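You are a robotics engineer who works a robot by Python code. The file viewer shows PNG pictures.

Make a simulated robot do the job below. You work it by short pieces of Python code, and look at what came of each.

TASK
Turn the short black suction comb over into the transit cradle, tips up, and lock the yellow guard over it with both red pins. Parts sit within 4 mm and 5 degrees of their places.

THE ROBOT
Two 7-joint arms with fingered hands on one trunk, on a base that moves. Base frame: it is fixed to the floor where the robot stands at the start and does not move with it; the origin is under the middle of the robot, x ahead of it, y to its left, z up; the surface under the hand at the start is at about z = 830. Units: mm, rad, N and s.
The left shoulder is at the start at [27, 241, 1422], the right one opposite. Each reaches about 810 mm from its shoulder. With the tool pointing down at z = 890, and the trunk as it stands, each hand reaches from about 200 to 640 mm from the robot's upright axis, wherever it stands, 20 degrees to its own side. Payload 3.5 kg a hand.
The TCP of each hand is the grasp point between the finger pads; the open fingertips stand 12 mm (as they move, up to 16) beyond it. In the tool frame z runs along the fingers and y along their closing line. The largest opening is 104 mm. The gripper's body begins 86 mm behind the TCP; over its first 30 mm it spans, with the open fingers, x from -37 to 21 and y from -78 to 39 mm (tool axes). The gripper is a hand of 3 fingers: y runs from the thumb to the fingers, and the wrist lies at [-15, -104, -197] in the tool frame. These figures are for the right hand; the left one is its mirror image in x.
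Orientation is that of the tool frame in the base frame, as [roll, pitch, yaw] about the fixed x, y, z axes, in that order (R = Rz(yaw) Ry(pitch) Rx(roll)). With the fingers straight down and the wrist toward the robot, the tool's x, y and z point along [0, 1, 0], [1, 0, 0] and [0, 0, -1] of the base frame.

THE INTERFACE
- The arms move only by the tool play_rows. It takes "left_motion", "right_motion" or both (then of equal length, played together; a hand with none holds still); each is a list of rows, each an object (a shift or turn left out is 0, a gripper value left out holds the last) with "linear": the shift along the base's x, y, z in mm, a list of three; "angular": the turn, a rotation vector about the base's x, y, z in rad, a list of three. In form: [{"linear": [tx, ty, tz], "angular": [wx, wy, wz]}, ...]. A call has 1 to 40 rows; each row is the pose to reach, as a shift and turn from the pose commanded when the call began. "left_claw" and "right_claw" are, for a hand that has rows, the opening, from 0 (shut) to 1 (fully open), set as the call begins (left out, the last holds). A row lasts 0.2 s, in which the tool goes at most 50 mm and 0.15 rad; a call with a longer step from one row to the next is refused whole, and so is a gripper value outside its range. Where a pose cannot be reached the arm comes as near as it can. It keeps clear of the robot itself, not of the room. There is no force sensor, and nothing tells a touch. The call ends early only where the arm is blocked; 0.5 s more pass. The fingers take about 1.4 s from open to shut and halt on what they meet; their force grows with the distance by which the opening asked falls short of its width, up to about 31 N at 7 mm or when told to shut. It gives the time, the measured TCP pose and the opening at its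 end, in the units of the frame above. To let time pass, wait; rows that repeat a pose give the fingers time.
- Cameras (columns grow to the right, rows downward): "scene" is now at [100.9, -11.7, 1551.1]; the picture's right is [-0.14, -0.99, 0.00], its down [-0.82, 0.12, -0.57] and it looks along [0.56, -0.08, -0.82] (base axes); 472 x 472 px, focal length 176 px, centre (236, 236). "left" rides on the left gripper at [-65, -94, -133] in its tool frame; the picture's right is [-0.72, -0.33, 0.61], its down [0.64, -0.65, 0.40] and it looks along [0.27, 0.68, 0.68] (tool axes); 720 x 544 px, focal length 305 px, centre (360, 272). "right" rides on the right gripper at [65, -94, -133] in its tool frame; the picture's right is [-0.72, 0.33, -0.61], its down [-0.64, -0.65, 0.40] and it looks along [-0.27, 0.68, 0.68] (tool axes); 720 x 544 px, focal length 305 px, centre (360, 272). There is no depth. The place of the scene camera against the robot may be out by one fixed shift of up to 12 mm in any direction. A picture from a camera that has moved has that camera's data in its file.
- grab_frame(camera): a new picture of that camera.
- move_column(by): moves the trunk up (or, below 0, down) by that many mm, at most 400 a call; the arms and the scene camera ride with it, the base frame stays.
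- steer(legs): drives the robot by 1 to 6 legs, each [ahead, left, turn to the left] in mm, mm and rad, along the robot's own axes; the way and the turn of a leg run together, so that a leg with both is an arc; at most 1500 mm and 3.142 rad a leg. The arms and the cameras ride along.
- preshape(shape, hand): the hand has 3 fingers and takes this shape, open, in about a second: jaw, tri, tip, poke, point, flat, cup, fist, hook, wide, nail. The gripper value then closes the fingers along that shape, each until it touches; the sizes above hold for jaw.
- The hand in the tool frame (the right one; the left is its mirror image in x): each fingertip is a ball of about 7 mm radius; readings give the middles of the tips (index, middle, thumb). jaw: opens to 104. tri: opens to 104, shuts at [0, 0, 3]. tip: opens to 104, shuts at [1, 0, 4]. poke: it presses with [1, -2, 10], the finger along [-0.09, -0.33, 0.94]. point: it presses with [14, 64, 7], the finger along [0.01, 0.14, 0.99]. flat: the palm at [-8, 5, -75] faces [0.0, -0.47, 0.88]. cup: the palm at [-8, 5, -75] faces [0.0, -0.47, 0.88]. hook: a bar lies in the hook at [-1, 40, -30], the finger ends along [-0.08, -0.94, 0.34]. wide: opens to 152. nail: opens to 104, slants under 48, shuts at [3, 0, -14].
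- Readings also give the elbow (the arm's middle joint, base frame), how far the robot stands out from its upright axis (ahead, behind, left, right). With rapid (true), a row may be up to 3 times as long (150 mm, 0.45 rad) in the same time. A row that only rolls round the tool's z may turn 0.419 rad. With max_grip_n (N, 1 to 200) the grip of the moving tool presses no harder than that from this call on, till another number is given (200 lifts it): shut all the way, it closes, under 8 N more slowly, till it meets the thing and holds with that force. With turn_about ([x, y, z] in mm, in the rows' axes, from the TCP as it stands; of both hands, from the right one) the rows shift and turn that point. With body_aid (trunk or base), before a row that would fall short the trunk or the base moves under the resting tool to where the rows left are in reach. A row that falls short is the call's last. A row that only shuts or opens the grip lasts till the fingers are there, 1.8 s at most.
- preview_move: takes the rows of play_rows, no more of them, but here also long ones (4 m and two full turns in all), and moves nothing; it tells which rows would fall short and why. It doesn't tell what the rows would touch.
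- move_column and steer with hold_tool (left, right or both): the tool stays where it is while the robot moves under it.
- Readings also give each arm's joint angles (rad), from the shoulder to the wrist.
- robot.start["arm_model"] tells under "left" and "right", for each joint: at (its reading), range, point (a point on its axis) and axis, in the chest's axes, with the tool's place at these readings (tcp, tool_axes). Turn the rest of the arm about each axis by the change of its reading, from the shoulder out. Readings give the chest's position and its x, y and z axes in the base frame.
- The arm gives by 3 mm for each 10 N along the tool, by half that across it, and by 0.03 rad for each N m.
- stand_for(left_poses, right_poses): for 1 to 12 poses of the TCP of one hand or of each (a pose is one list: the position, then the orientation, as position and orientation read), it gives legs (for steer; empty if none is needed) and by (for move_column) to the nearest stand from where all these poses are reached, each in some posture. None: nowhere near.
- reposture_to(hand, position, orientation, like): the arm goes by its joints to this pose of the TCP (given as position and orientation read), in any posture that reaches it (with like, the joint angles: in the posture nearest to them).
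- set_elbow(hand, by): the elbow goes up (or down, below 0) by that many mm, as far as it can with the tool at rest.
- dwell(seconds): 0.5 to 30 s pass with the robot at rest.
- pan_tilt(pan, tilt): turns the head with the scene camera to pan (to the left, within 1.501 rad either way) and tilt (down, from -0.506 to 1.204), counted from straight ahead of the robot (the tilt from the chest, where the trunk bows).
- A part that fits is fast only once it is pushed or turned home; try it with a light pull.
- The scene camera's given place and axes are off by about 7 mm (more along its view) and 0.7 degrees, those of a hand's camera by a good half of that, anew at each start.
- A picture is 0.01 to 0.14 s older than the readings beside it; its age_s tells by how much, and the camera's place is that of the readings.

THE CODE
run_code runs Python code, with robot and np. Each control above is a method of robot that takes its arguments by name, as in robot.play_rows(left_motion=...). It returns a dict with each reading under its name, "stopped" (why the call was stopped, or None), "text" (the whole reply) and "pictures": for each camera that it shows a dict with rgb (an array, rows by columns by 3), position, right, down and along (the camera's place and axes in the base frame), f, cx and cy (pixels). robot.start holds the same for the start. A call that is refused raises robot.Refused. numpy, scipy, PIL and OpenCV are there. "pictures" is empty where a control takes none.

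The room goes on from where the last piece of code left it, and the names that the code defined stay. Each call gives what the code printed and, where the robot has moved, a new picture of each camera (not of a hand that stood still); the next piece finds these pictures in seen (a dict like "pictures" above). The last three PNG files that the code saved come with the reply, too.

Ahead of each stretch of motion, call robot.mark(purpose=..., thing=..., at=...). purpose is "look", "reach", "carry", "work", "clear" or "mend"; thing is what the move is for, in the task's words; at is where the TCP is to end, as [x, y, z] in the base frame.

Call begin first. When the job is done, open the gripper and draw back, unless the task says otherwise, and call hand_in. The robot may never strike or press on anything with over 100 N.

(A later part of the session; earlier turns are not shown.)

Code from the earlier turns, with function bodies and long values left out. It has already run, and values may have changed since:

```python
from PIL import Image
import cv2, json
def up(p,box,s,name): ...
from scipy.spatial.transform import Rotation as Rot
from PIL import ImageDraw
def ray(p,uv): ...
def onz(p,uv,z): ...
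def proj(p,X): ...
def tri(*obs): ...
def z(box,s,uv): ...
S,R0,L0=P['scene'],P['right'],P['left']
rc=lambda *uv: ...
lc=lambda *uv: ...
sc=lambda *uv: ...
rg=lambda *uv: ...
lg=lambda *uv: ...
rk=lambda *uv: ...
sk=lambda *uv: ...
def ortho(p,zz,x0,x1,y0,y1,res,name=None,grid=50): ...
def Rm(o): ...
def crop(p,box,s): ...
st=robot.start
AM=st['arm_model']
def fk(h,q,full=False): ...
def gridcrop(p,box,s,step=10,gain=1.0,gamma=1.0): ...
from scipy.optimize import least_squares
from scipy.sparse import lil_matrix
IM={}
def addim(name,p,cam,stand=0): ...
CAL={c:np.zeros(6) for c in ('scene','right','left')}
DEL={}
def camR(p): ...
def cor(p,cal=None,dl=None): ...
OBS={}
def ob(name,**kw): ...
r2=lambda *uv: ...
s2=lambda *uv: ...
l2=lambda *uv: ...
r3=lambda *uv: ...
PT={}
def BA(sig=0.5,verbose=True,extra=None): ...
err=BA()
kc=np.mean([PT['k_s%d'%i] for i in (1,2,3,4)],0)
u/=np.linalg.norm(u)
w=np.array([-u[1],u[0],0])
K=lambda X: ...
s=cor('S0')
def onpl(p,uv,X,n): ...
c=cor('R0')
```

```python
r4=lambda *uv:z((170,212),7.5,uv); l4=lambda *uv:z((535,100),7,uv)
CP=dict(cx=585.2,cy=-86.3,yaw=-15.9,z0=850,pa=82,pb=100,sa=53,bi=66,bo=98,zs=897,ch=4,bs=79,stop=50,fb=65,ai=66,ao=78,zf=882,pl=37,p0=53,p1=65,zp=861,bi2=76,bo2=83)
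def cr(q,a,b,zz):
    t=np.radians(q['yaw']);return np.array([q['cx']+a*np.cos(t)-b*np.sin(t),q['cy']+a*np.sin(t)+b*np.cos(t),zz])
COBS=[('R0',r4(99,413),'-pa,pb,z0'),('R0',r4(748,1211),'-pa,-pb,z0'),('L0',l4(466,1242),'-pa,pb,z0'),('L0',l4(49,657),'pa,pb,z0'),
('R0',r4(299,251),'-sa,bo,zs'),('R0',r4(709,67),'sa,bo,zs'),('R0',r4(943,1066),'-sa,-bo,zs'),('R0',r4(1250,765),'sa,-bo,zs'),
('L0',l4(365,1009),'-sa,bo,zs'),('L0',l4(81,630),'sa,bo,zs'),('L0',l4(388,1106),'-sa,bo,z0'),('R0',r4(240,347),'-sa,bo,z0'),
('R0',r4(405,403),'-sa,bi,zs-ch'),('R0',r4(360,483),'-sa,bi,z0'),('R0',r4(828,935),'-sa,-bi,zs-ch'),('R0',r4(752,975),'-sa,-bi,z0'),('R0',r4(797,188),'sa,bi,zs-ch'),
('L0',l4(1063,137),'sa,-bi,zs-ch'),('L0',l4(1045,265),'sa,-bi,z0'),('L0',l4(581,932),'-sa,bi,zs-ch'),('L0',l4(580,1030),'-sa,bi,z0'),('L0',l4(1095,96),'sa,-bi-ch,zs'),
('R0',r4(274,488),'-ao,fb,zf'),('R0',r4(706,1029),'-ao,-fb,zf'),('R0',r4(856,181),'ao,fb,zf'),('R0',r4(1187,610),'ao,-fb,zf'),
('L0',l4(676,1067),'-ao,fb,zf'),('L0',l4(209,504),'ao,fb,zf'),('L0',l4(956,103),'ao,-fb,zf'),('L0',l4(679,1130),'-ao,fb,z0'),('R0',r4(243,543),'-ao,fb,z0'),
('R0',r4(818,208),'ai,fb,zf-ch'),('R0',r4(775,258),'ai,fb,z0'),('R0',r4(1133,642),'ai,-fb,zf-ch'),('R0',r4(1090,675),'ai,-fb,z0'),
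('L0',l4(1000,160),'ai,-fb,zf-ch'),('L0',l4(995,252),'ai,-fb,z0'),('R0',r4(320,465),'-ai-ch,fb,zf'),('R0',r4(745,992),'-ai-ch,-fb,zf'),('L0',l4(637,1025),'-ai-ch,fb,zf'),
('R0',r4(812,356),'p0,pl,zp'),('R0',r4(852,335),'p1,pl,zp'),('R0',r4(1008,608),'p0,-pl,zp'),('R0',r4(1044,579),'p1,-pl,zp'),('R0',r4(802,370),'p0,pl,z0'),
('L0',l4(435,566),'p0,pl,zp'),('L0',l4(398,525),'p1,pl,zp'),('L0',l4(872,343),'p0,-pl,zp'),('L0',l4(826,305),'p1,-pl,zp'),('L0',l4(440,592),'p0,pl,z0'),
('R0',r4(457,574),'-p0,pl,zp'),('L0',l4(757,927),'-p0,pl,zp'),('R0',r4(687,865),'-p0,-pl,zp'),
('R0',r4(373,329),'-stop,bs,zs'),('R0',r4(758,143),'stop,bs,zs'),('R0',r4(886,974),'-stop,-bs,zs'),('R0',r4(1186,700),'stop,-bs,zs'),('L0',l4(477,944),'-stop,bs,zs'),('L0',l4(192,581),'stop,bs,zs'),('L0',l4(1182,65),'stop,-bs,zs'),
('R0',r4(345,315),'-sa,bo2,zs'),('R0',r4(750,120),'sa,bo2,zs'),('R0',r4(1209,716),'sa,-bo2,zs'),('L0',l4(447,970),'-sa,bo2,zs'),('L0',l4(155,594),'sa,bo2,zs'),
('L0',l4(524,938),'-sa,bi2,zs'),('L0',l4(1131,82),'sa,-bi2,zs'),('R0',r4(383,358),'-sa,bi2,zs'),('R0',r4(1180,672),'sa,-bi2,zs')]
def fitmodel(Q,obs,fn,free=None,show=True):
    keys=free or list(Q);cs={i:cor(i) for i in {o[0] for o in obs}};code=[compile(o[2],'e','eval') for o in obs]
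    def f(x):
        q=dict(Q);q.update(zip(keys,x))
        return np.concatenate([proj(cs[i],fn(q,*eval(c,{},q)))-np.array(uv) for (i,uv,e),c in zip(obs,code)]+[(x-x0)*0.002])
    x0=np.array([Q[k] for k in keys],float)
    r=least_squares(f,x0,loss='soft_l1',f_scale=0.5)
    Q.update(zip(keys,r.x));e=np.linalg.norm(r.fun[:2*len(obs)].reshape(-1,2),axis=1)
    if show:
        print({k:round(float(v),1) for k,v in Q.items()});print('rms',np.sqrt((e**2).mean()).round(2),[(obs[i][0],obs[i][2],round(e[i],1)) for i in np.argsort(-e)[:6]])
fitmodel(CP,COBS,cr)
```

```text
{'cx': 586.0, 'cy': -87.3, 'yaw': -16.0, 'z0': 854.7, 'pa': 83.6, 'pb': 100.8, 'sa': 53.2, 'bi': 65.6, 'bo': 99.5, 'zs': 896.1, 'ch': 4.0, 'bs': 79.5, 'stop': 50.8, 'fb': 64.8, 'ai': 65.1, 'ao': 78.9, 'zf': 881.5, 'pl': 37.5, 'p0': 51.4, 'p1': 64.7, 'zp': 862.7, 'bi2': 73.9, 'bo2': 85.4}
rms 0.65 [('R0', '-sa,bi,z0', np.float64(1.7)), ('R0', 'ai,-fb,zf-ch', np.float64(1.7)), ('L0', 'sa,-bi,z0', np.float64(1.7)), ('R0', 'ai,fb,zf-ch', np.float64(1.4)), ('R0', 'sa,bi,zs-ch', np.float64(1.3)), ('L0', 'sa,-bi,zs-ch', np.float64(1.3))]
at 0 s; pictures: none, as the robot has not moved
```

```python
def unit(v): v=np.array(v,float);return v/np.linalg.norm(v)
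def Ryz(y,zz):
    zz=unit(zz);y=np.array(y,float);y=unit(y-zz*(y@zz));return np.stack([np.cross(y,zz),y,zz],1)
def hd(deg): return np.array([np.cos(np.radians(deg)),np.sin(np.radians(deg)),0])
UP=np.array([0,0,1.]);DN=-UP
def Rz(deg): return Rot.from_euler('z',deg,degrees=True).as_matrix()
def Rv(v,deg): return Rot.from_rotvec(unit(v)*np.radians(deg)).as_matrix()
cur=dict(st)
def chest(stand=None):
    c=np.array(cur['chest position']);C=np.array(cur['chest axes']).T
    if stand is None: return c,C
    x,y,h=cur['robot x, y, heading'];D=Rz(stand[2]-np.degrees(h))
    return D@(c-[x,y,0])+[stand[0],stand[1],stand[3] if len(stand)>3 else 0],D@C
def ik(h,T,R,q0,ch=None,it=60,null=0.0):
    c,C=ch or chest();Tc=C.T@(np.array(T)-c);Rc=C.T@R;q=np.array(q0,float);lim=np.array(AM[h]['range']);mid=lim.mean(1);hw=(lim[:,1]-lim[:,0])/2
    for k in range(it):
        t,r,pts,axs=fk(h,q,True);e=np.concatenate([(Tc-t)/200,Rot.from_matrix(Rc@r.T).as_rotvec()])
        J=np.concatenate([np.cross(axs,t-pts).T/200,axs.T]);Ji=J.T@np.linalg.inv(J@J.T+1e-4*np.eye(6))
        g=-((q-mid)/hw)**5/hw*null
        dq=Ji@e+(np.eye(7)-Ji@J)@g;n=np.abs(dq).max()
        q=np.clip(q+dq*min(1,0.3/max(n,1e-9)),lim[:,0],lim[:,1])
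        if n<1e-4: break
    t,r,pts,axs=fk(h,q,True)
    return q,np.linalg.norm(Tc-t)+200*np.linalg.norm(Rot.from_matrix(Rc@r.T).as_rotvec()),pts@C.T+c
def margin(h,q): lim=np.array(AM[h]['range']);return np.minimum(q-lim[:,0],lim[:,1]-q).min()
def interp(A,B,n):
    rv=Rot.from_matrix(B[1]@A[1].T).as_rotvec()
    return [(np.array(A[0])+(np.array(B[0])-A[0])*s,Rot.from_rotvec(rv*s).as_matrix()@A[1]) for s in np.linspace(0,1,n+1)[1:]]
def track(h,poses,stand=None,q=None,null=0.15):
    ch=chest(stand);q=np.array(cur[h+'_joint angles']) if q is None else q
    t,r=fk(h,q);A=(ch[1]@t+ch[0],ch[1]@r)
    for B in poses:
        worst=0;mm=9
        for T,R in interp(A,B,8):
            q,e,pts=ik(h,T,R,q,ch,it=12,null=null);worst=max(worst,e);mm=min(mm,margin(h,q))
        print(h,np.array(B[0],float),'q',np.round(q,2).tolist(),'err %.1f margin %.2f'%(worst,mm),'elbow',pts[3],'wrist',pts[5]);A=B
    return q
a_=hd(-16);b_=hd(74)
for stand in ((100,-20,-5),):
  for az,tilt in ((90,135),(70,135)):
    print(stand,az,tilt)
    Rg=Ryz(u,DN);d=hd(az);ax=np.cross(DN,d)
    R1=Ryz(-d,DN);R2=Rv(ax,tilt/2)@R1;R3=Rv(ax,tilt)@R1;H=np.array([480,-110,1100.])
    track('right',[([476,-627,1075],Rg),([476,-627,985],Rg),([480,-560,1050],Rg),([480,-330,1090],R2),(H,R3)],stand)
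    HL=H+R3[:,2]*135
    for sg in (1,-1):
        RL=Ryz(sg*R3[:,1],-R3[:,2])
        track('left',[(HL+R3[:,2]*70,RL),(HL,RL),([586,-87,1100],Ryz(a_,DN)),([586,-87,1005],Ryz(a_,DN))],stand)
  track('left',[([655,222,1120],Ryz(hd(-53),DN)),([655,222,1050],Ryz(hd(-53),DN)),([640,150,1250],Ryz(hd(-40),DN)),([586,-87,1250],Ryz(a_,DN)),([586,-87,1060],Ryz(a_,DN))],stand)
```

```text
(100, -20, -5) 90 135
right [ 476. -627. 1075.] q [0.24, 0.47, 0.43, 1.64, 0.04, -1.46, 0.47] err 0.0 margin 0.02 elbow [ 179.5 -418.2 1172.7] wrist [ 407.2 -547.  1272.2]
right [ 476. -627.  985.] q [0.18, 0.44, 0.37, 1.42, 0.02, -1.18, 0.55] err 0.0 margin 0.58 elbow [ 165.6 -407.2 1162.8] wrist [ 407.2 -547.  1182.3]
right [ 480. -560. 1050.] q [0.15, 0.41, 0.29, 1.77, -0.02, -1.49, 0.65] err 0.0 margin 0.52 elbow [ 160.  -396.7 1156.1] wrist [ 411.2 -480.  1247.2]
right [ 480. -330. 1090.] q [0.33, 0.7, -0.12, 1.61, 1.28, -1.78, 1.74] err 16.1 margin 0.00 elbow [ 189.9 -463.1 1210.3] wrist [ 464.8 -472.3 1261.9]
right [ 480. -110. 1100.] q [0.3, 0.26, -0.38, 1.05, 2.1, -1.51, 1.23] err 0.0 margin 0.34 elbow [ 209.9 -340.8 1148.5] wrist [ 464.8 -323.3 1034.4]
left [ 480.   35. 1245.] q [1.49, 0.72, -1.33, 2.11, 1.61, -1.62, 3.0] err 33.3 margin 0.00 elbow [ 410.7  370.2 1406.1] wrist [ 464.9  100.6 1458.3]
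left [ 480.   -14.5 1195.5] q [1.66, 0.56, -1.7, 2.03, 1.58, -1.33, 3.0] err 29.5 margin 0.00 elbow [ 431.8  327.7 1437.8] wrist [ 464.8   51.4 1408.8]
left [ 586.  -87. 1100.] q [1.47, 0.19, -1.85, 1.6, 0.77, -1.15, 1.5] err 0.0 margin 0.09 elbow [ 450.7  220.4 1381.1] wrist [ 489.7  -43.7 1297.3]
left [ 586.  -87. 1005.] q [1.08, 0.17, -1.63, 1.4, 0.45, -1.12, 1.32] err 0.0 margin 0.57 elbow [ 415.   215.9 1275.2] wrist [ 489.7  -43.7 1202.3]
left [ 480.   35. 1245.] q [0.34, 0.58, -0.22, 1.99, 1.87, -1.18, -0.92] err 0.0 margin 0.25 elbow [ 271.6  365.1 1189.2] wrist [ 495.1  248.3 1310.6]
left [ 480.   -14.5 1195.5] q [0.32, 0.49, -0.37, 1.92, 1.77, -1.08, -1.02] err 0.0 margin 0.53 elbow [ 268.8  337.6 1172.5] wrist [ 495.1  198.8 1261.1]
left [ 586.  -87. 1100.] q [0.71, 0.03, -0.88, 1.6, 0.13, -1.53, 0.73] err 0.0 margin 0.43 elbow [ 356.1  183.4 1203. ] wrist [ 489.7  -43.7 1297.3]
left [ 586.  -87. 1005.] q [0.75, 0.11, -1.16, 1.4, 0.19, -1.23, 0.96] err 0.0 margin 0.45 elbow [ 362.1  205.3 1206.6] wrist [ 489.7  -43.7 1202.3]
(100, -20, -5) 70 135
right [ 476. -627. 1075.] q [0.24, 0.47, 0.43, 1.64, 0.04, -1.46, 0.47] err 0.0 margin 0.02 elbow [ 179.5 -418.2 1172.7] wrist [ 407.2 -547.  1272.2]
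right [ 476. -627.  985.] q [0.18, 0.44, 0.37, 1.42, 0.02, -1.18, 0.55] err 0.0 margin 0.58 elbow [ 165.6 -407.2 1162.8] wrist [ 407.2 -547.  1182.3]
right [ 480. -560. 1050.] q [0.15, 0.41, 0.29, 1.77, -0.02, -1.49, 0.65] err 0.0 margin 0.52 elbow [ 160.  -396.7 1156.1] wrist [ 411.2 -480.  1247.2]
right [ 480. -330. 1090.] q [0.14, 0.54, 0.14, 1.83, 1.08, -1.79, 2.02] err 20.6 margin 0.00 elbow [ 154.3 -425.6 1171.5] wrist [ 417.  -458.5 1261.9]
right [ 480. -110. 1100.] q [-0.0, 0.14, -0.13, 1.38, 1.94, -1.25, 1.29] err 0.0 margin 0.37 elbow [ 127.6 -304.8 1123.9] wrist [ 392.8 -305.2 1034.4]
left [ 529.6   26.2 1245. ] q [1.49, 0.61, -1.32, 1.79, 1.62, -1.66, 2.49] err 19.7 margin 0.00 elbow [ 424.8  343.2 1403.8] wrist [ 537.8   93.  1458.3]
left [ 512.6  -20.3 1195.5] q [1.62, 0.51, -1.65, 1.79, 1.65, -1.38, 2.58] err 0.0 margin 0.41 elbow [ 437.6  313.  1428.3] wrist [ 520.9   46.5 1408.8]
left [ 586.  -87. 1100.] q [1.46, 0.2, -1.83, 1.6, 0.76, -1.16, 1.48] err 0.0 margin 0.57 elbow [ 450.   221.7 1376.7] wrist [ 489.7  -43.7 1297.3]
left [ 586.  -87. 1005.] q [1.08, 0.17, -1.63, 1.4, 0.45, -1.12, 1.32] err 0.0 margin 0.57 elbow [ 414.4  216.  1274.3] wrist [ 489.7  -43.7 1202.3]
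left [ 529.6   26.2 1245. ] q [0.74, 0.42, -0.41, 1.41, 2.05, -1.57, -1.19] err 0.0 margin 0.31 elbow [ 363.9  310.9 1230.4] wrist [ 616.7  221.5 1310.6]
left [ 512.6  -20.3 1195.5] q [0.69, 0.41, -0.57, 1.41, 2.05, -1.42, -1.3] err 0.0 margin 0.47 elbow [ 354.7  302.8 1217.1] wrist [ 599.8  175.  1261.1]
left [ 586.  -87. 1100.] q [0.82, 0.1, -1.03, 1.6, 0.26, -1.5, 0.87] err 0.0 margin 0.50 elbow [ 378.4  202.3 1223.9] wrist [ 489.7  -43.7 1297.3]
left [ 586.  -87. 1005.] q [0.82, 0.14, -1.25, 1.4, 0.25, -1.22, 1.03] err 0.0 margin 0.52 elbow [ 373.7  210.4 1218.3] wrist [ 489.7  -43.7 1202.3]
left [ 655.  222. 1120.] q [0.74, 0.73, -0.51, 1.43, 1.24, -1.27, -0.57] err 0.0 margin 0.25 elbow [ 340.1  390.8 1264.6] wrist [ 604.2  314.5 1317.3]
left [ 655.  222. 1050.] q [0.7, 0.72, -0.63, 1.3, 1.29, -1.08, -0.67] err 0.0 margin 0.76 elbow [ 333.9  386.9 1253.4] wrist [ 604.2  314.5 1247.3]
left [ 640.  150. 1250.] q [1.1, 0.79, -0.79, 1.73, 1.2, -1.37, 0.12] err 0.0 margin 0.63 elbow [ 376.5  397.4 1335.3] wrist [ 569.7  228.7 1447.3]
left [ 586.  -87. 1250.] q [1.49, 0.23, -1.37, 1.69, 0.88, -1.54, 1.21] err 0.0 margin 0.47 elbow [ 452.4  229.3 1398.6] wrist [ 489.7  -43.7 1447.3]
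left [ 586.  -87. 1060.] q [1.2, 0.21, -1.62, 1.53, 0.56, -1.22, 1.33] err 0.0 margin 0.53 elbow [ 430.4  225.2 1307.2] wrist [ 489.7  -43.7 1257.3]
at 0 s; pictures: none, as the robot has not moved
```

```python
LOG=[];cnt={'scene':0,'right':0,'left':0};NST=[0]
def upd(r,show=True):
    global cur
    LOG.append({k:v for k,v in r.items() if k!='pictures'})
    for k,v in r.items():
        if k not in('pictures',): cur[k]=v
    names=[]
    for c,p in r['pictures'].items():
        cnt[c]+=1;n=c[0].upper()+str(cnt[c]);q=addim(n,p,c,NST[0]);q['read']={k:v for k,v in cur.items() if k not in('pictures','text','arm_model')};names.append(n)
    if show:
        print('t',r.get('clock'),'stopped',r.get('stopped'),names)
        for h in('left','right'):
            if h+'_position' in r: print(' ',h,r[h+'_position'],r[h+'_orientation'],'w',r[h+'_grip_width'],'q',r[h+'_joint angles'])
    return names
def snap(*cams):
    out=[]
    for c in cams: out+=upd(robot.grab_frame(camera=c),False)
    print(out);return out
def pose(h): return np.array(cur[h+'_position'],float),Rm(cur[h+'_orientation'])
robot.mark(purpose='reach',thing='short black suction comb',at=[476,-627,985])
upd(robot.preshape(shape='wide',hand='right'))
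upd(robot.preshape(shape='wide',hand='left'))
print(cur['right_fingertips'],cur['left_fingertips'])
NST[0]=1
r=robot.steer(legs=[[100,-16,-0.087]]);upd(r);print(r['text'])
```

```text
t 0.9 stopped None []
  left [466.9, 215.4, 1186.0] [-3.141, 0.001, 1.571] w 103.9 q [0.534, 0.335, -0.269, 2.105, 0.297, -1.869, 0.414]
  right [397.0, -101.0, 1176.5] [3.141, 0.0, 1.571] w 149.8 q [0.346, -0.113, -0.433, 2.269, -0.255, -2.007, 0.276]
t 1.8 stopped None []
  left [466.9, 215.5, 1186.1] [-3.141, 0.001, 1.571] w 145.4 q [0.534, 0.335, -0.269, 2.105, 0.297, -1.869, 0.414]
  right [397.0, -101.0, 1176.5] [3.141, 0.0, 1.571] w 151.8 q [0.346, -0.113, -0.433, 2.269, -0.255, -2.007, 0.276]
[[6.4, 81.1, -14.0], [-11.4, 82.8, -13.4], [-0.6, -83.7, -15.2]] [[-6.0, 81.1, -12.1], [11.3, 80.3, -9.3], [1.1, -81.9, -13.3]]
t 3.3 stopped None []
  left [584.7, 153.1, 1185.9] [-3.139, 0.0, 1.485] w 151.9 q [0.534, 0.335, -0.269, 2.105, 0.297, -1.869, 0.414]
  right [489.4, -155.8, 1177.0] [-3.14, -0.001, 1.484] w 151.8 q [0.346, -0.113, -0.433, 2.269, -0.255, -2.007, 0.278]
clock: 3.3
left_position: [584.7, 153.1, 1185.9]
left_orientation: [-3.139, 0.0, 1.485]
left_grip_width: 151.9
left_shape: wide
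left_fingertips: [[-5.7, 81.3, -14.1], [11.0, 82.2, -12.7], [0.3, -82.9, -15.3]]
left_joint angles: [0.534, 0.335, -0.269, 2.105, 0.297, -1.869, 0.414]
left_elbow: [321.8, 293.5, 1185.7]
right_position: [489.4, -155.8, 1177.0]
right_orientation: [-3.14, -0.001, 1.484]
right_grip_width: 151.8
right_shape: wide
right_fingertips: [[6.4, 81.1, -14.0], [-11.4, 82.8, -13.4], [-0.6, -83.7, -15.2]]
right_joint angles: [0.346, -0.113, -0.433, 2.269, -0.255, -2.007, 0.278]
right_elbow: [230.5, -226.7, 1144.4]
trunk travel left (down, up): [-517.0, 237.0]
robot x, y, heading: [103.4, -17.6, -0.088]
stands out: [564.0, 240.0, 397.0, 299.0]
chest position: [108.8, -21.8, 1422.4]
chest axes: [[0.9961, -0.0861, -0.0195], [0.0861, 0.9963, 0.0003], [0.0194, -0.0019, 0.9998]]
head pan, tilt: [-0.141, 0.967]
at 3 s; pictures: scene, right, left
```

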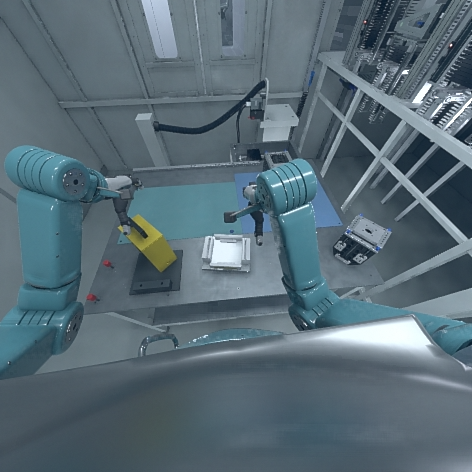

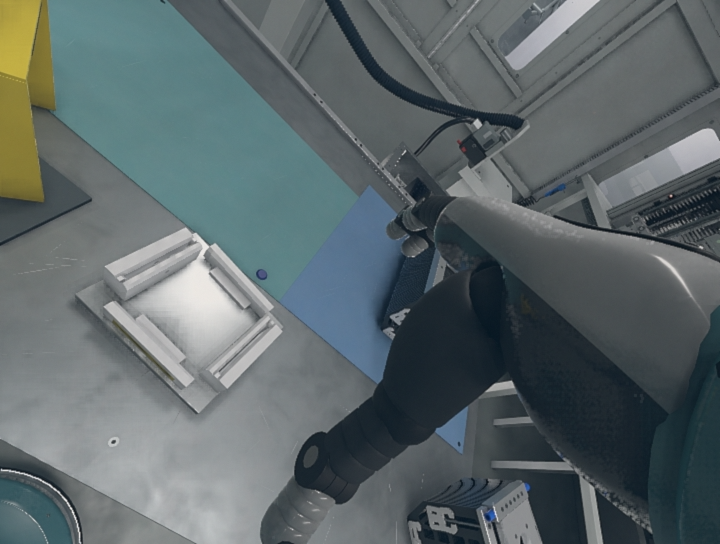

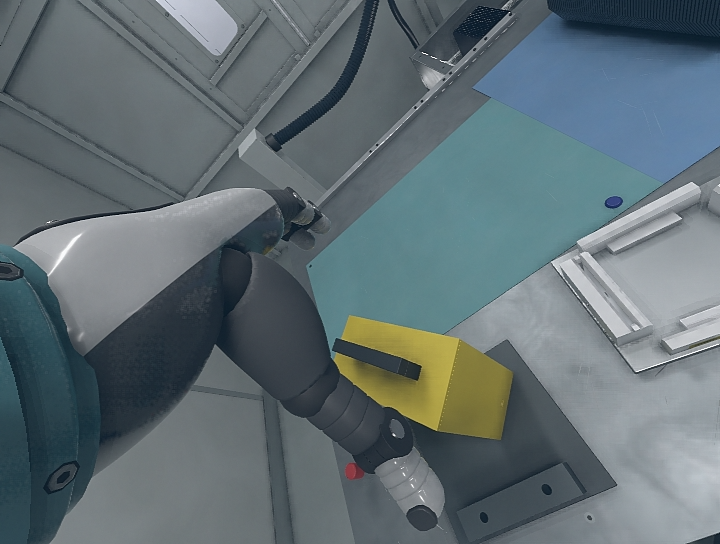

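```python
def keep():
    return upd({'pictures':seen},False)
print(keep())
from scipy.interpolate import CubicSpline
from scipy.spatial.transform import RotationSpline
def path(A,way,v=40,wv=0.12,n=None,ease=True):
    """poses along a smooth curve from A through way; v mm/row, wv rad/row at most"""
    Ps=[A]+[(np.array(T,float),R) for T,R in way]
    seg=[max(np.linalg.norm(Ps[i+1][0]-Ps[i][0])/v,Rot.from_matrix(Ps[i+1][1]@Ps[i][1].T).magnitude()/wv,1e-3) for i in range(len(Ps)-1)]
    t=np.r_[0,np.cumsum(seg)]
    from scipy.interpolate import PchipInterpolator
    cs=PchipInterpolator(t,np.array([p[0] for p in Ps]));rs=RotationSpline(t,Rot.from_matrix([p[1] for p in Ps]))
    tt=np.linspace(0,t[-1],400);X=cs(tt);Rr=rs(tt)
    ds=np.maximum(np.linalg.norm(np.diff(X,axis=0),axis=1)/v,(Rr[1:]*Rr[:-1].inv()).magnitude()/wv)+1e-9;sl=np.r_[0,np.cumsum(ds)]
    N=n or int(np.ceil(sl[-1]+(1.5 if ease else 0)))
    wgt=np.ones(N)
    if ease and N>=3: wgt[0]=0.5;wgt[-1]=0.35
    if ease and N>=6: wgt[-2]=0.7
    s=np.cumsum(wgt)/wgt.sum()*sl[-1];ti=np.interp(s,sl,tt)
    return [(cs(x),rs(x).as_matrix()) for x in ti]
def rows(A,ps): return [{'linear':[float(x) for x in T-A[0]],'angular':[float(x) for x in Rot.from_matrix(R@A[1].T).as_rotvec()]} for T,R in ps]
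CMD={h:pose(h) for h in('left','right')}
def go(left=None,right=None,v=40,wv=0.12,dry=False,hold=0,ease=True,**kw):
    W={h:x for h,x in(('left',left),('right',right)) if x is not None}
    n=max(len(path(CMD[h],x,v,wv,ease=ease)) for h,x in W.items())
    ps={h:path(CMD[h],x,v,wv,n,ease) for h,x in W.items()}
    for h in ps: ps[h]+=[ps[h][-1]]*hold
    arg={h+'_motion':rows(CMD[h],ps[h]) for h in ps}
    if dry:
        r=robot.preview_move(**arg);print(n,'rows:',r['text']);return r
    r=robot.play_rows(**arg,**kw);nm=upd(r)
    for h in ps:
        CMD[h]=ps[h][-1];T,R=pose(h)
        print(' ',h,'off',T-CMD[h][0],'mrad',Rot.from_matrix(R@CMD[h][1].T).as_rotvec()*1000)
    if r.get('stopped'): print(r['text'])
    return nm
Rg=Ryz(u,DN)
go(right=[([545,-470,1120],Ryz(hd(-45),DN)),([476,-627,1070],Rg),([476,-627,985],Rg)],dry=True)
```

```text
['S1', 'R1', 'L1']
17 rows: every row is in reach
right fingertips at the last pose, as now bent (base frame): [[523.0, -692.0, 998.0], [510.0, -702.0, 997.0], [429.0, -555.0, 999.0]]
at 3 s; pictures: scene
```

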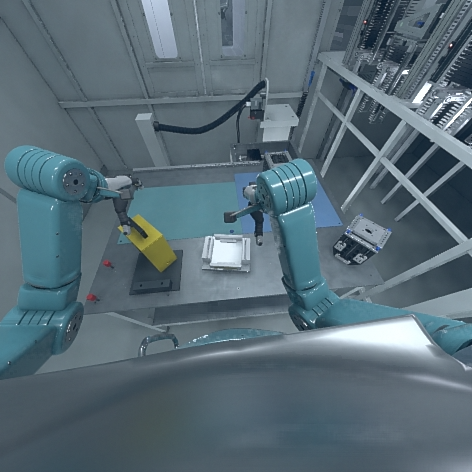

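```python
MOUNT={}
for h,nm in(('right','R0'),('left','L0')):
    sx=1 if h=='right' else -1
    Rc=camR(dict(right=np.array([-.7185,.3259*sx,-.6145*sx]),down=np.array([-.641*sx,-.653,.403]),along=np.array([-.2695*sx,.684,.678])))
    MOUNT[h]=(np.array([65.*sx,-94,-133]),Rc)
def vcam(h,T,R):
    t,Rc=MOUNT[h];M=R@Rc
    return cor(dict(position=np.array(T)+R@t,right=M[:,0],down=M[:,1],along=M[:,2],f=305.1,cx=360.,cy=272.,cam=h))
def boxe(f,x0,x1,y0,y1,z0,z1):
    c=[[[f(x,y,zz) for zz in(z0,z1)] for y in(y0,y1)] for x in(x0,x1)];E=[]
    for i in(0,1):
        for j in(0,1): E+=[(c[0][i][j],c[1][i][j]),(c[i][0][j],c[i][1][j]),(c[i][j][0],c[i][j][1])]
    return E
def draw(im,p,E,box=(0,0),s=1,col='red'):
    d=ImageDraw.Draw(im)
    for A,B in E:
        if min((A-p['position'])@p['along'],(B-p['position'])@p['along'])<5: continue
        a,b=(proj(p,A)-box[:2])*s,(proj(p,B)-box[:2])*s;d.line([tuple(a),tuple(b)],fill=col)
    return im
kf=lambda a,b,zz:np.array([kc[0],kc[1],0])+a*u+b*w+zz*UP
EK=boxe(kf,-62,62,-63,63,880,1003)
W=Image.new('RGB',(1440,1088))
for i,(T,yw) in enumerate((([520,-400,1140],-25),([480,-520,1110],-45),([440,-560,1120],-58),([476,-627,1075],-58))):
    W.paste(draw(Image.fromarray(IM['R1']['rgb']),vcam('right',T,Ryz(hd(yw),DN)),EK),(720*(i%2),544*(i//2)))
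W.save('a.png')
```

```text
at 3 s; pictures: a.png
```

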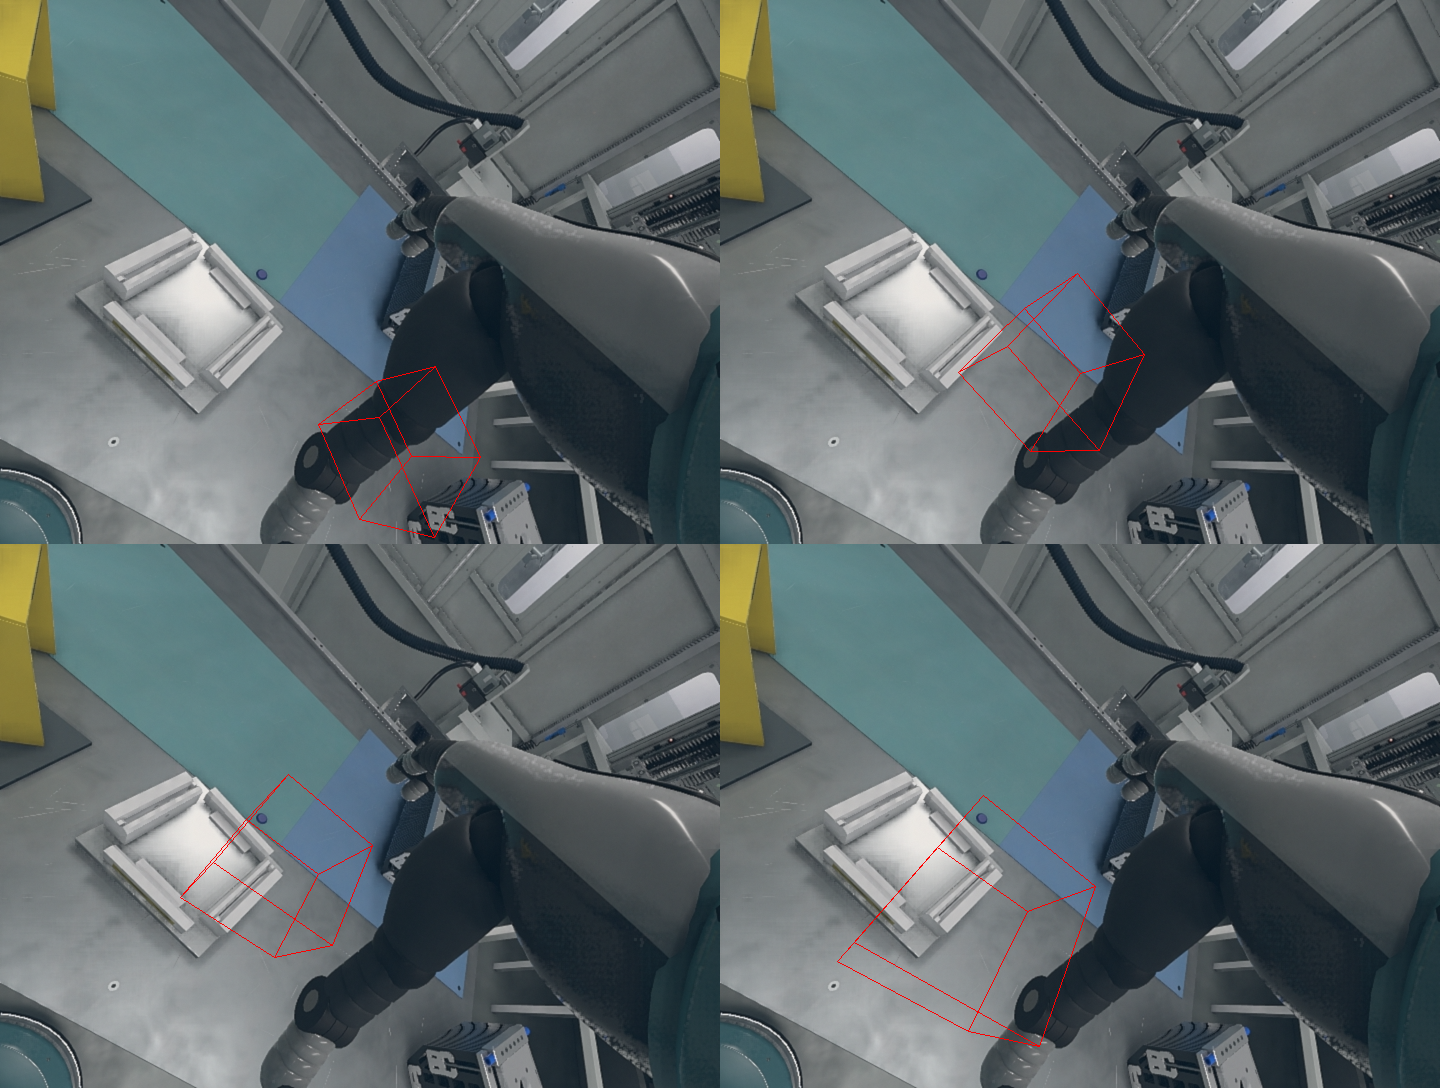

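```python
robot.mark(purpose='reach',thing='short black suction comb',at=[476,-627,985])
go(right=[([492,-535,1105],Ryz(hd(-54),DN))],v=45)
```

```text
t 6.0 stopped None []
  left [584.4, 153.0, 1186.1] [-3.14, 0.0, 1.485] w 151.9 q [0.534, 0.335, -0.269, 2.105, 0.297, -1.869, 0.414]
  right [490.5, -531.2, 1104.7] [-3.138, -0.004, 0.628] w 151.8 q [0.234, 0.422, 0.251, 1.899, 0.0, -1.674, 0.599]
  right off [-1.5  3.8 -0.3] mrad [ 5.3 -1.1 -0.3]
at 6 s; pictures: scene, right
```

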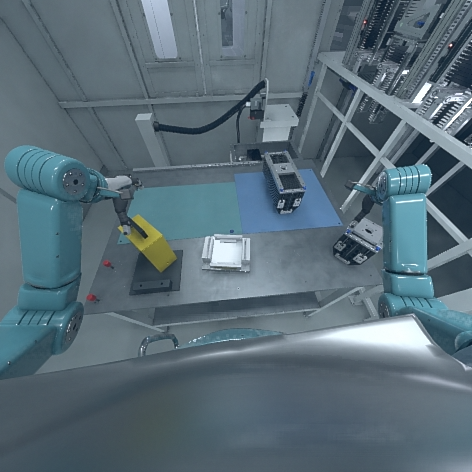

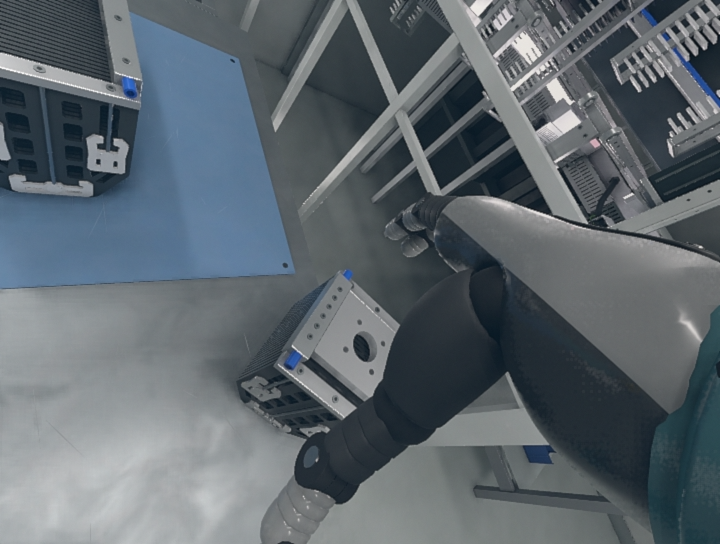

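```python
print(keep())
gridcrop(IM['R2'],(228,262,408,442),7.5,gain=1.4,gamma=0.8).save('a.png')
gridcrop(IM['R1'],(400,468,560,544),9,gain=1.6,gamma=0.7).save('b.png')
gridcrop(IM['R2'],(0,0,160,210),6,gain=1.4,gamma=0.8).save('c.png')
```

```text
['S2', 'R2', 'L2']
at 6 s; pictures: a.png, b.png, c.png
```

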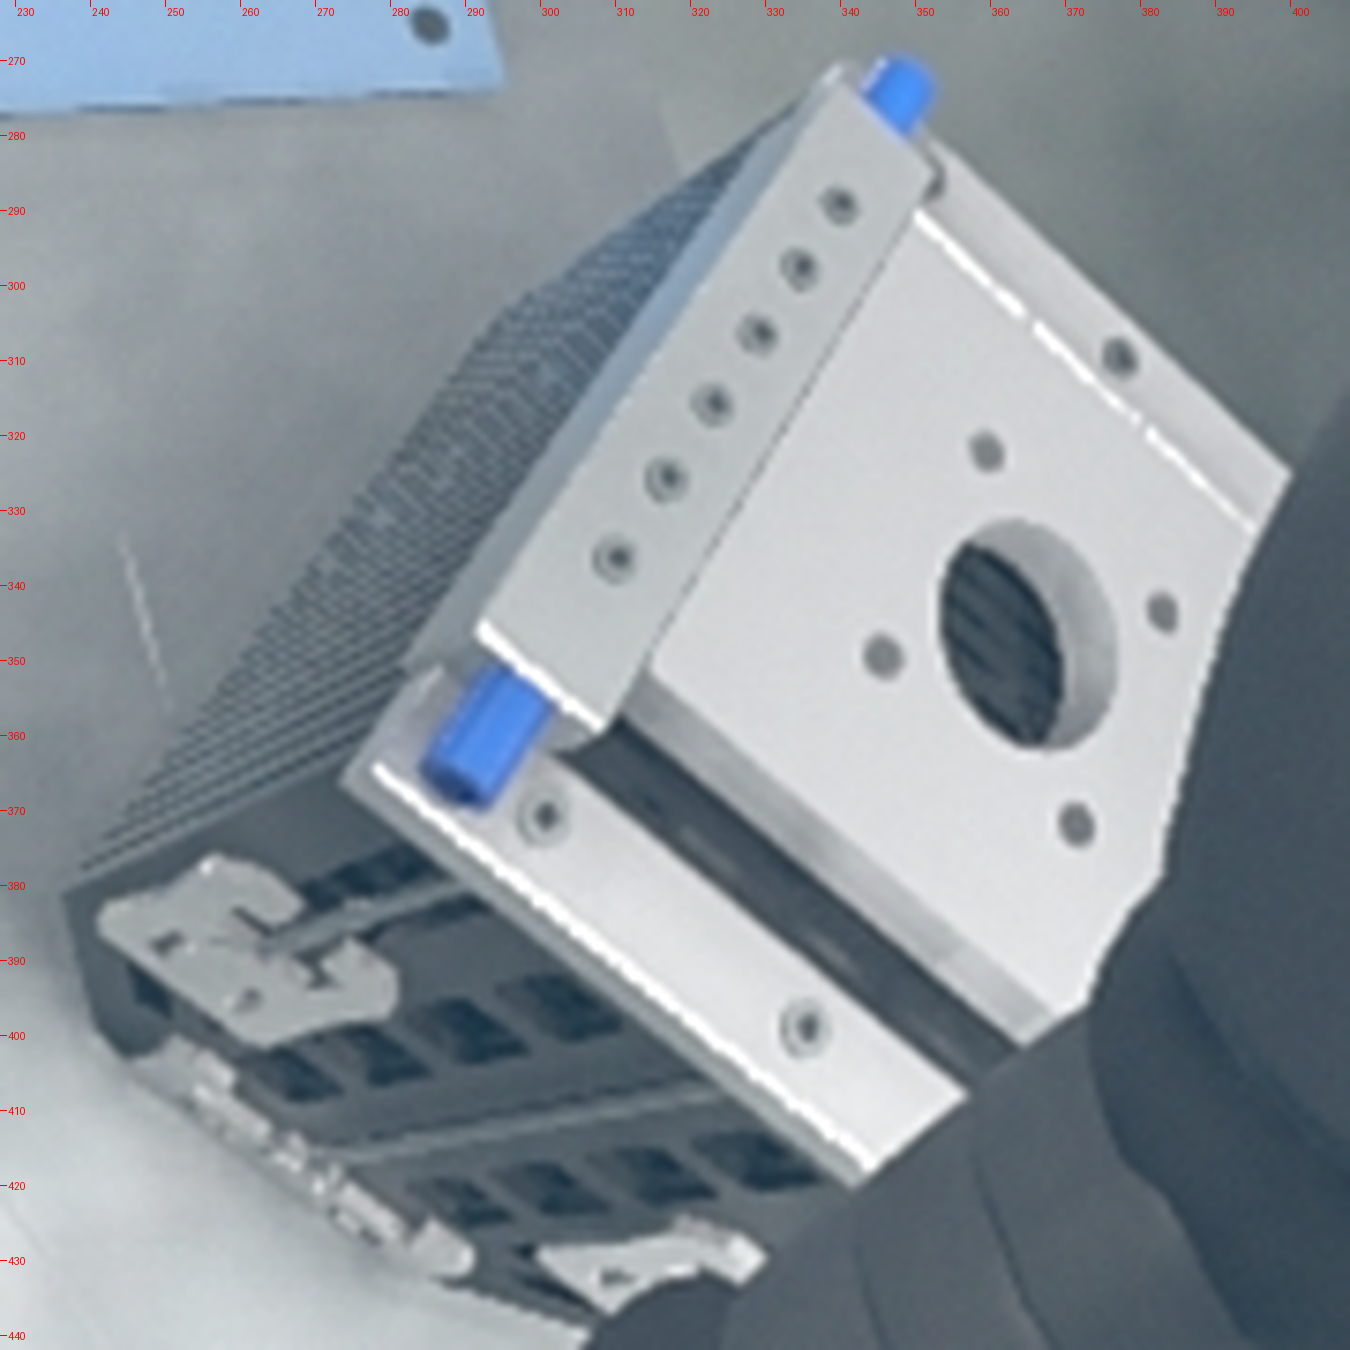

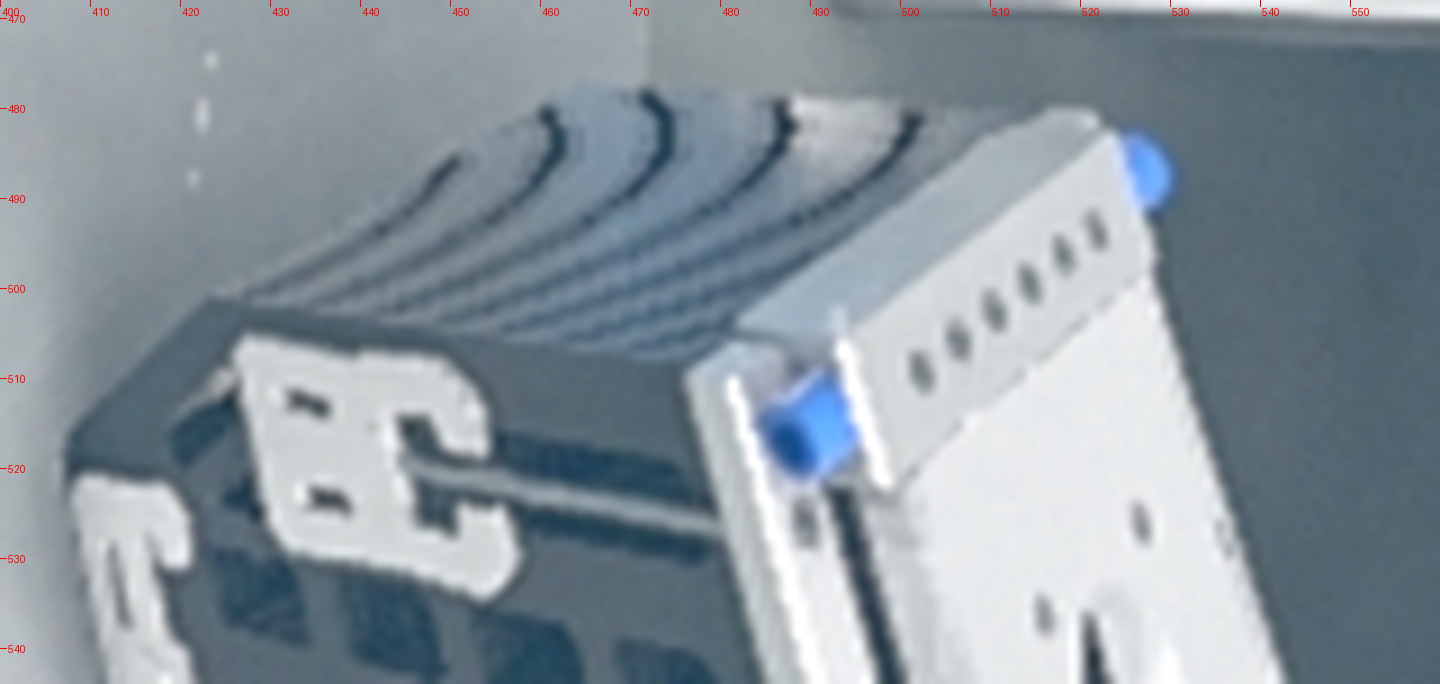

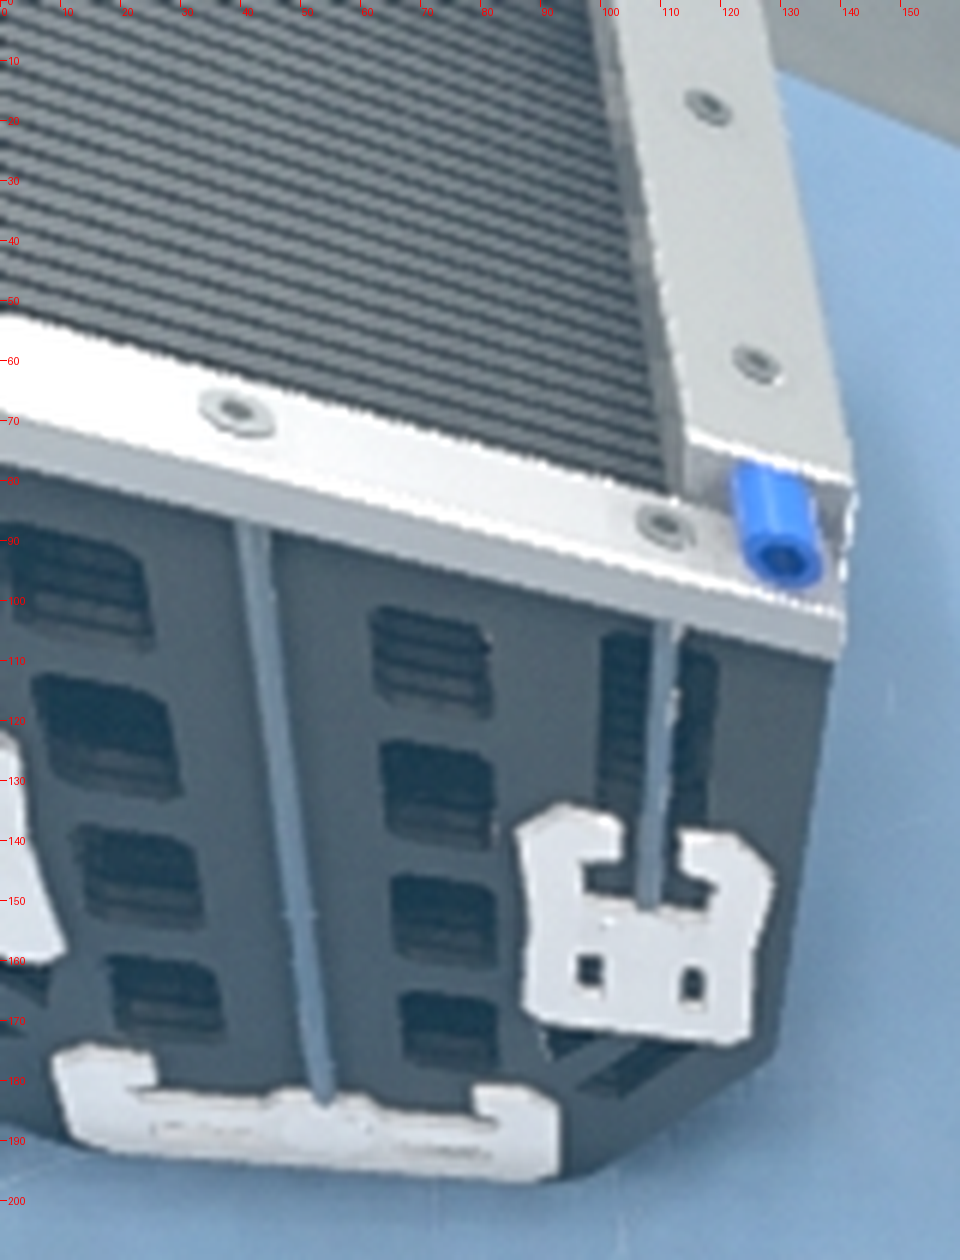

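```python
def keep():
    new={c:p for c,p in seen.items() if not any(q['cam']==c and np.array_equal(q['rgb'],p['rgb']) for q in IM.values())}
    return upd({'pictures':new},False)
if np.array_equal(IM['L2']['rgb'],IM['L1']['rgb']): del IM['L2'];cnt['left']=1;print('dropped L2')
r5=lambda *uv:z((228,262),7.5,uv); r6=lambda *uv:z((400,468),9,uv)
ob('k_s1',R2=r5(883,657),R1=r6(1044,615));ob('k_s2',R2=r5(986,451),R1=r6(1140,524));ob('k_s3',R2=r5(1162,612));ob('k_s4',R2=r5(1076,825))
ob('k_m1',R2=r5(615,559),R1=r6(921,372));ob('k_m6',R2=r5(840,205),R1=r6(1097,231))
ob('k_e1',R2=r5(544,816),R1=r6(805,526));ob('k_e2',R2=r5(805,1028))
ob('k_p1',R2=r5(167,943),R1=r6(307,402));ob('k_p2',R2=r5(248,998),R1=r6(328,499))
ob('k_sh',R2=r5(62,895),R1=r6(210,298));ob('k_root',R2=r5(338,782),R1=r6(685,374))
ob('k_e5',R2=r5(1120,357),S0=s2(800,263))
ob('k_mc1',R2=r5(477,628),R1=r6(840,338),R0=r2(917,258));ob('k_mc2',R2=r5(602,728),R1=r6(889,489),R0=r2(953,393));ob('k_mc3',R2=r5(846,82),R1=r6(1112,131),R0=r2(1178,120))
ob('bmat_dot',R2=r5(430,25));ob('bmat_c2',R2=r5(506,90))
sift=cv2.SIFT_create(4000,contrastThreshold=0.015)
FE={}
def feats(n):
    if n not in FE:
        g=cv2.cvtColor(IM[n]['rgb'],cv2.COLOR_RGB2GRAY);g=cv2.createCLAHE(2.0,(4,4)).apply(g)
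        k,d=sift.detectAndCompute(g,None);d=np.sqrt(d/(d.sum(1,keepdims=True)+1e-6))
        FE[n]=(np.array([x.pt for x in k])+0.25,d,np.array([x.size for x in k]))
    return FE[n]
MOVING=lambda X:False
def match(i,j,gate=2.5,maxn=60):
    (a,da,sa),(b,db,sb)=feats(i),feats(j);pi,pj=cor(i),cor(j)
    D=np.sqrt(np.maximum(2-2*da@db.T,0));o=np.argsort(D,1)[:,:2];back=D.argmin(0);out=[]
    for k in range(len(a)):
        m=o[k,0]
        if back[m]!=k or D[k,m]>0.8*D[k,o[k,1]] or max(sa[k],sb[m])>9: continue
        if IM[i]['cam']==IM[j]['cam'] and np.linalg.norm(a[k]-b[m])<3: continue
        X,e=tri((pi,a[k]),(pj,b[m]))
        if max(e)>gate or min((X-pi['position'])@pi['along'],(X-pj['position'])@pj['along'])<200 or np.linalg.norm(X)>6000 or MOVING(X): continue
        out.append((D[k,m],k,m))
    out.sort();used=[];n=0
    for _,k,m in out:
        if any(np.linalg.norm(a[k]-x)<14 for x in used): continue
        used.append(a[k]);key=TRK.get((i,k)) or TRK.get((j,m)) or 'f_%s_%d'%(i,k)
        TRK[(i,k)]=key;TRK[(j,m)]=key;ob(key,**{i:tuple(a[k]),j:tuple(b[m])});n+=1
        if n>=maxn: break
    return n
TRK={}
for i,j in(('R0','R1'),('L0','L1'),('S0','S1'),('S0','S2'),('R1','R2'),('R0','R2'),('R0','L0'),('R1','L1'),('R0','L1'),('R1','L0'),('S2','R2'),('S2','R1'),('S0','R0'),('S0','L0'),('S2','L1')):
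    print(i,j,match(i,j),end='; ')
def prune(err,th=1.3):
    bad=[n for n,e in err.items() if n[:2]=='f_' and e>th]
    for n in bad: del OBS[n];PT.pop(n,None)
    for k in [k for k,v in TRK.items() if v in bad]: del TRK[k]
    return len(bad)
err=BA();print(prune(err));err=BA()
for i in DEL: print(i,DEL[i][:3],DEL[i][3:]*1000)
kc=np.mean([PT['k_s%d'%i] for i in (1,2,3,4)],0)
u=PT['k_m6']-PT['k_m1']+PT['k_mc3']-PT['k_mc1'];u[2]=0;u/=np.linalg.norm(u);w=np.array([-u[1],u[0],0]);print(kc,np.degrees(np.arctan2(u[1],u[0])))
for n in PT:
    if n[:2]=='k_': print(n,K(PT[n]),round(err[n],1))
for n in('thole','bmat_dot','matdot1','disc','tray1','c_plateFL'): print(n,PT[n])
```

```text
R0 R1 60; L0 L1 33; S0 S1 60; S0 S2 59; R1 R2 2; R0 R2 4; R0 L0 12; R1 L1 10; R0 L1 13; R1 L0 6; S2 R2 0; S2 R1 10; S0 R0 10; S0 L0 3; S2 L1 3; scene [5.2 3.9 0.2] [ 1.3 -7.6  1.6] sd [2.7 2.7 2.5] [3.1 2.9 2.7]
right [ 2.8 -2.1  4.1] [-0.6  1.6  2.9] sd [1.9 2.1 2. ] [2.6 2.2 2.5]
left [-0.3  2.8 -2.5] [ 2.9  2.6 -0.2] sd [2.5 2.1 2.4] [2.7 2.7 2.4]
n 288 median err 0.25086834541321085 cost 403.7873733513745 m-n 468
18
scene [3.7 3.1 0.3] [ 0.6 -6.4  1.7] sd [2.8 2.7 2.5] [3.2 3.  2.7]
right [ 2.6 -2.5  4. ] [-0.5  1.3  2.5] sd [1.9 2.1 2. ] [2.6 2.2 2.5]
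left [ 0.3  2.6 -2.7] [ 2.1  1.6 -0.5] sd [2.5 2.1 2.4] [2.8 2.8 2.4]
n 270 median err 0.23233290035559293 cost 255.7811742876207 m-n 444
L0 [-0.3  0.2 -0.2] [ 0.9  0.7 -0.7]
R0 [ 0.4 -0.2 -0.1] [ 0.9  1.6 -0.5]
S0 [-0.3 -0.3 -0.2] [ 0.5  0.1 -0. ]
L1 [ 0.1 -0.2  0.2] [-1.  -0.6  0.6]
R1 [-0.2  0.3  0.1] [-0.9 -1.5  0.1]
R2 [-0.1 -0.  -0. ] [0.  0.1 0.2]
S1 [-0.1  0.1  0.1] [-0.4 -0.2 -0.1]
S2 [0.3 0.1 0.1] [0.1 0.2 0.2]
[ 477.4 -632.6  999.7] -57.69918123958382
k_s1 [-17.9  17.6 999.7] 0.2
k_s2 [ 18.3  17.4 999.2] 0.2
k_s3 [ 17.7 -17.5 999.8] 0.4
k_s4 [ -18.2  -17.6 1000.2] 0.2
k_m1 [ -32.6   54.5 1000.5] 0.2
k_m6 [  32.    54.5 1000.3] 0.3
k_b1 [-58.4  54.9 995.5] 0.1
k_b2 [ 58.5  55.2 997.2] 0.1
k_e1 [-57.3  41.4 989. ] 0.4
k_e2 [-57.4  -0.1 989.5] 0.2
k_p1 [-64.4  49.6 898.3] 0.4
k_p2 [-63.6  35.2 897.7] 0.6
k_sh [-61.6  62.2 877.9] 0.4
k_root [-65.5  62.3 980.3] 0.4
k_e5 [ 57.2   0.5 989.7] 0.1
k_mc1 [-49.9  63.6 999.4] 1.4
k_mc2 [ -49.8   44.7 1000. ] 0.3
k_mc3 [ 51.7  63.6 998.1] 0.4
thole [458.6 179.1 837.2]
bmat_dot [ 638.4 -690.7  831. ]
matdot1 [764.5 395.8 845.4]
disc [ 706.2 -132.8  841.9]
tray1 [467.9 132.5 844.4]
c_plateFL [534.6  31.9 850.9]
at 6 s; pictures: none, as the robot has not moved
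```

```python
def toolcam(n):
    p=cor(n,dl=np.zeros(6));h=IM[n]['cam'];t,Rc=MOUNT[h]
    q=cor(dict(position=t,right=Rc[:,0],down=Rc[:,1],along=Rc[:,2],f=305.1,cx=360.,cy=272.,cam=h,rgb=p['rgb']));return q
def planeview(p,O,ex,ey,r0,r1,res,grid=10,gain=1,gamma=1):
    xs=np.arange(r0[0],r0[1],res);ys=np.arange(r1[1],r1[0],-res);X,Y=np.meshgrid(xs+res/2,ys-res/2)
    Q=np.array(O)+X[...,None]*np.array(ex)+Y[...,None]*np.array(ey);uv=proj(p,Q).astype(np.float32)
    src=(np.clip(p['rgb']/255*gain,0,1)**gamma*255).astype(np.uint8)
    im=cv2.remap(src,uv[...,0]-0.5,uv[...,1]-0.5,cv2.INTER_CUBIC);im[(Q-p['position'])@p['along']<=0]=0
    im=Image.fromarray(im);d=ImageDraw.Draw(im)
    gx=np.arange(np.ceil(r0[0]/grid)*grid,r0[1],grid);gy=np.arange(np.ceil(r1[0]/grid)*grid,r1[1],grid)
    for x in gx:
        d.text(((x-r0[0])/res-8,2),str(int(x)),fill='red')
        for y in gy:
            a,b=(x-r0[0])/res,(r1[1]-y)/res;d.line([(a-2,b),(a+2,b)],fill='red');d.line([(a,b-2),(a,b+2)],fill='red')
    for y in gy: d.text((2,(r1[1]-y)/res-5),str(int(y)),fill='red')
    return im
planeview(toolcam('R2'),[0,0,0],[0,1,0],[0,0,-1],(-110,110),(-20,120),0.17,gain=1.5,gamma=.7).save('a.png')
planeview(toolcam('L1'),[0,0,0],[0,1,0],[0,0,-1],(-110,110),(-20,120),0.17,gain=1.5,gamma=.7).save('b.png')
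```

```text
at 6 s; pictures: a.png, b.png
```

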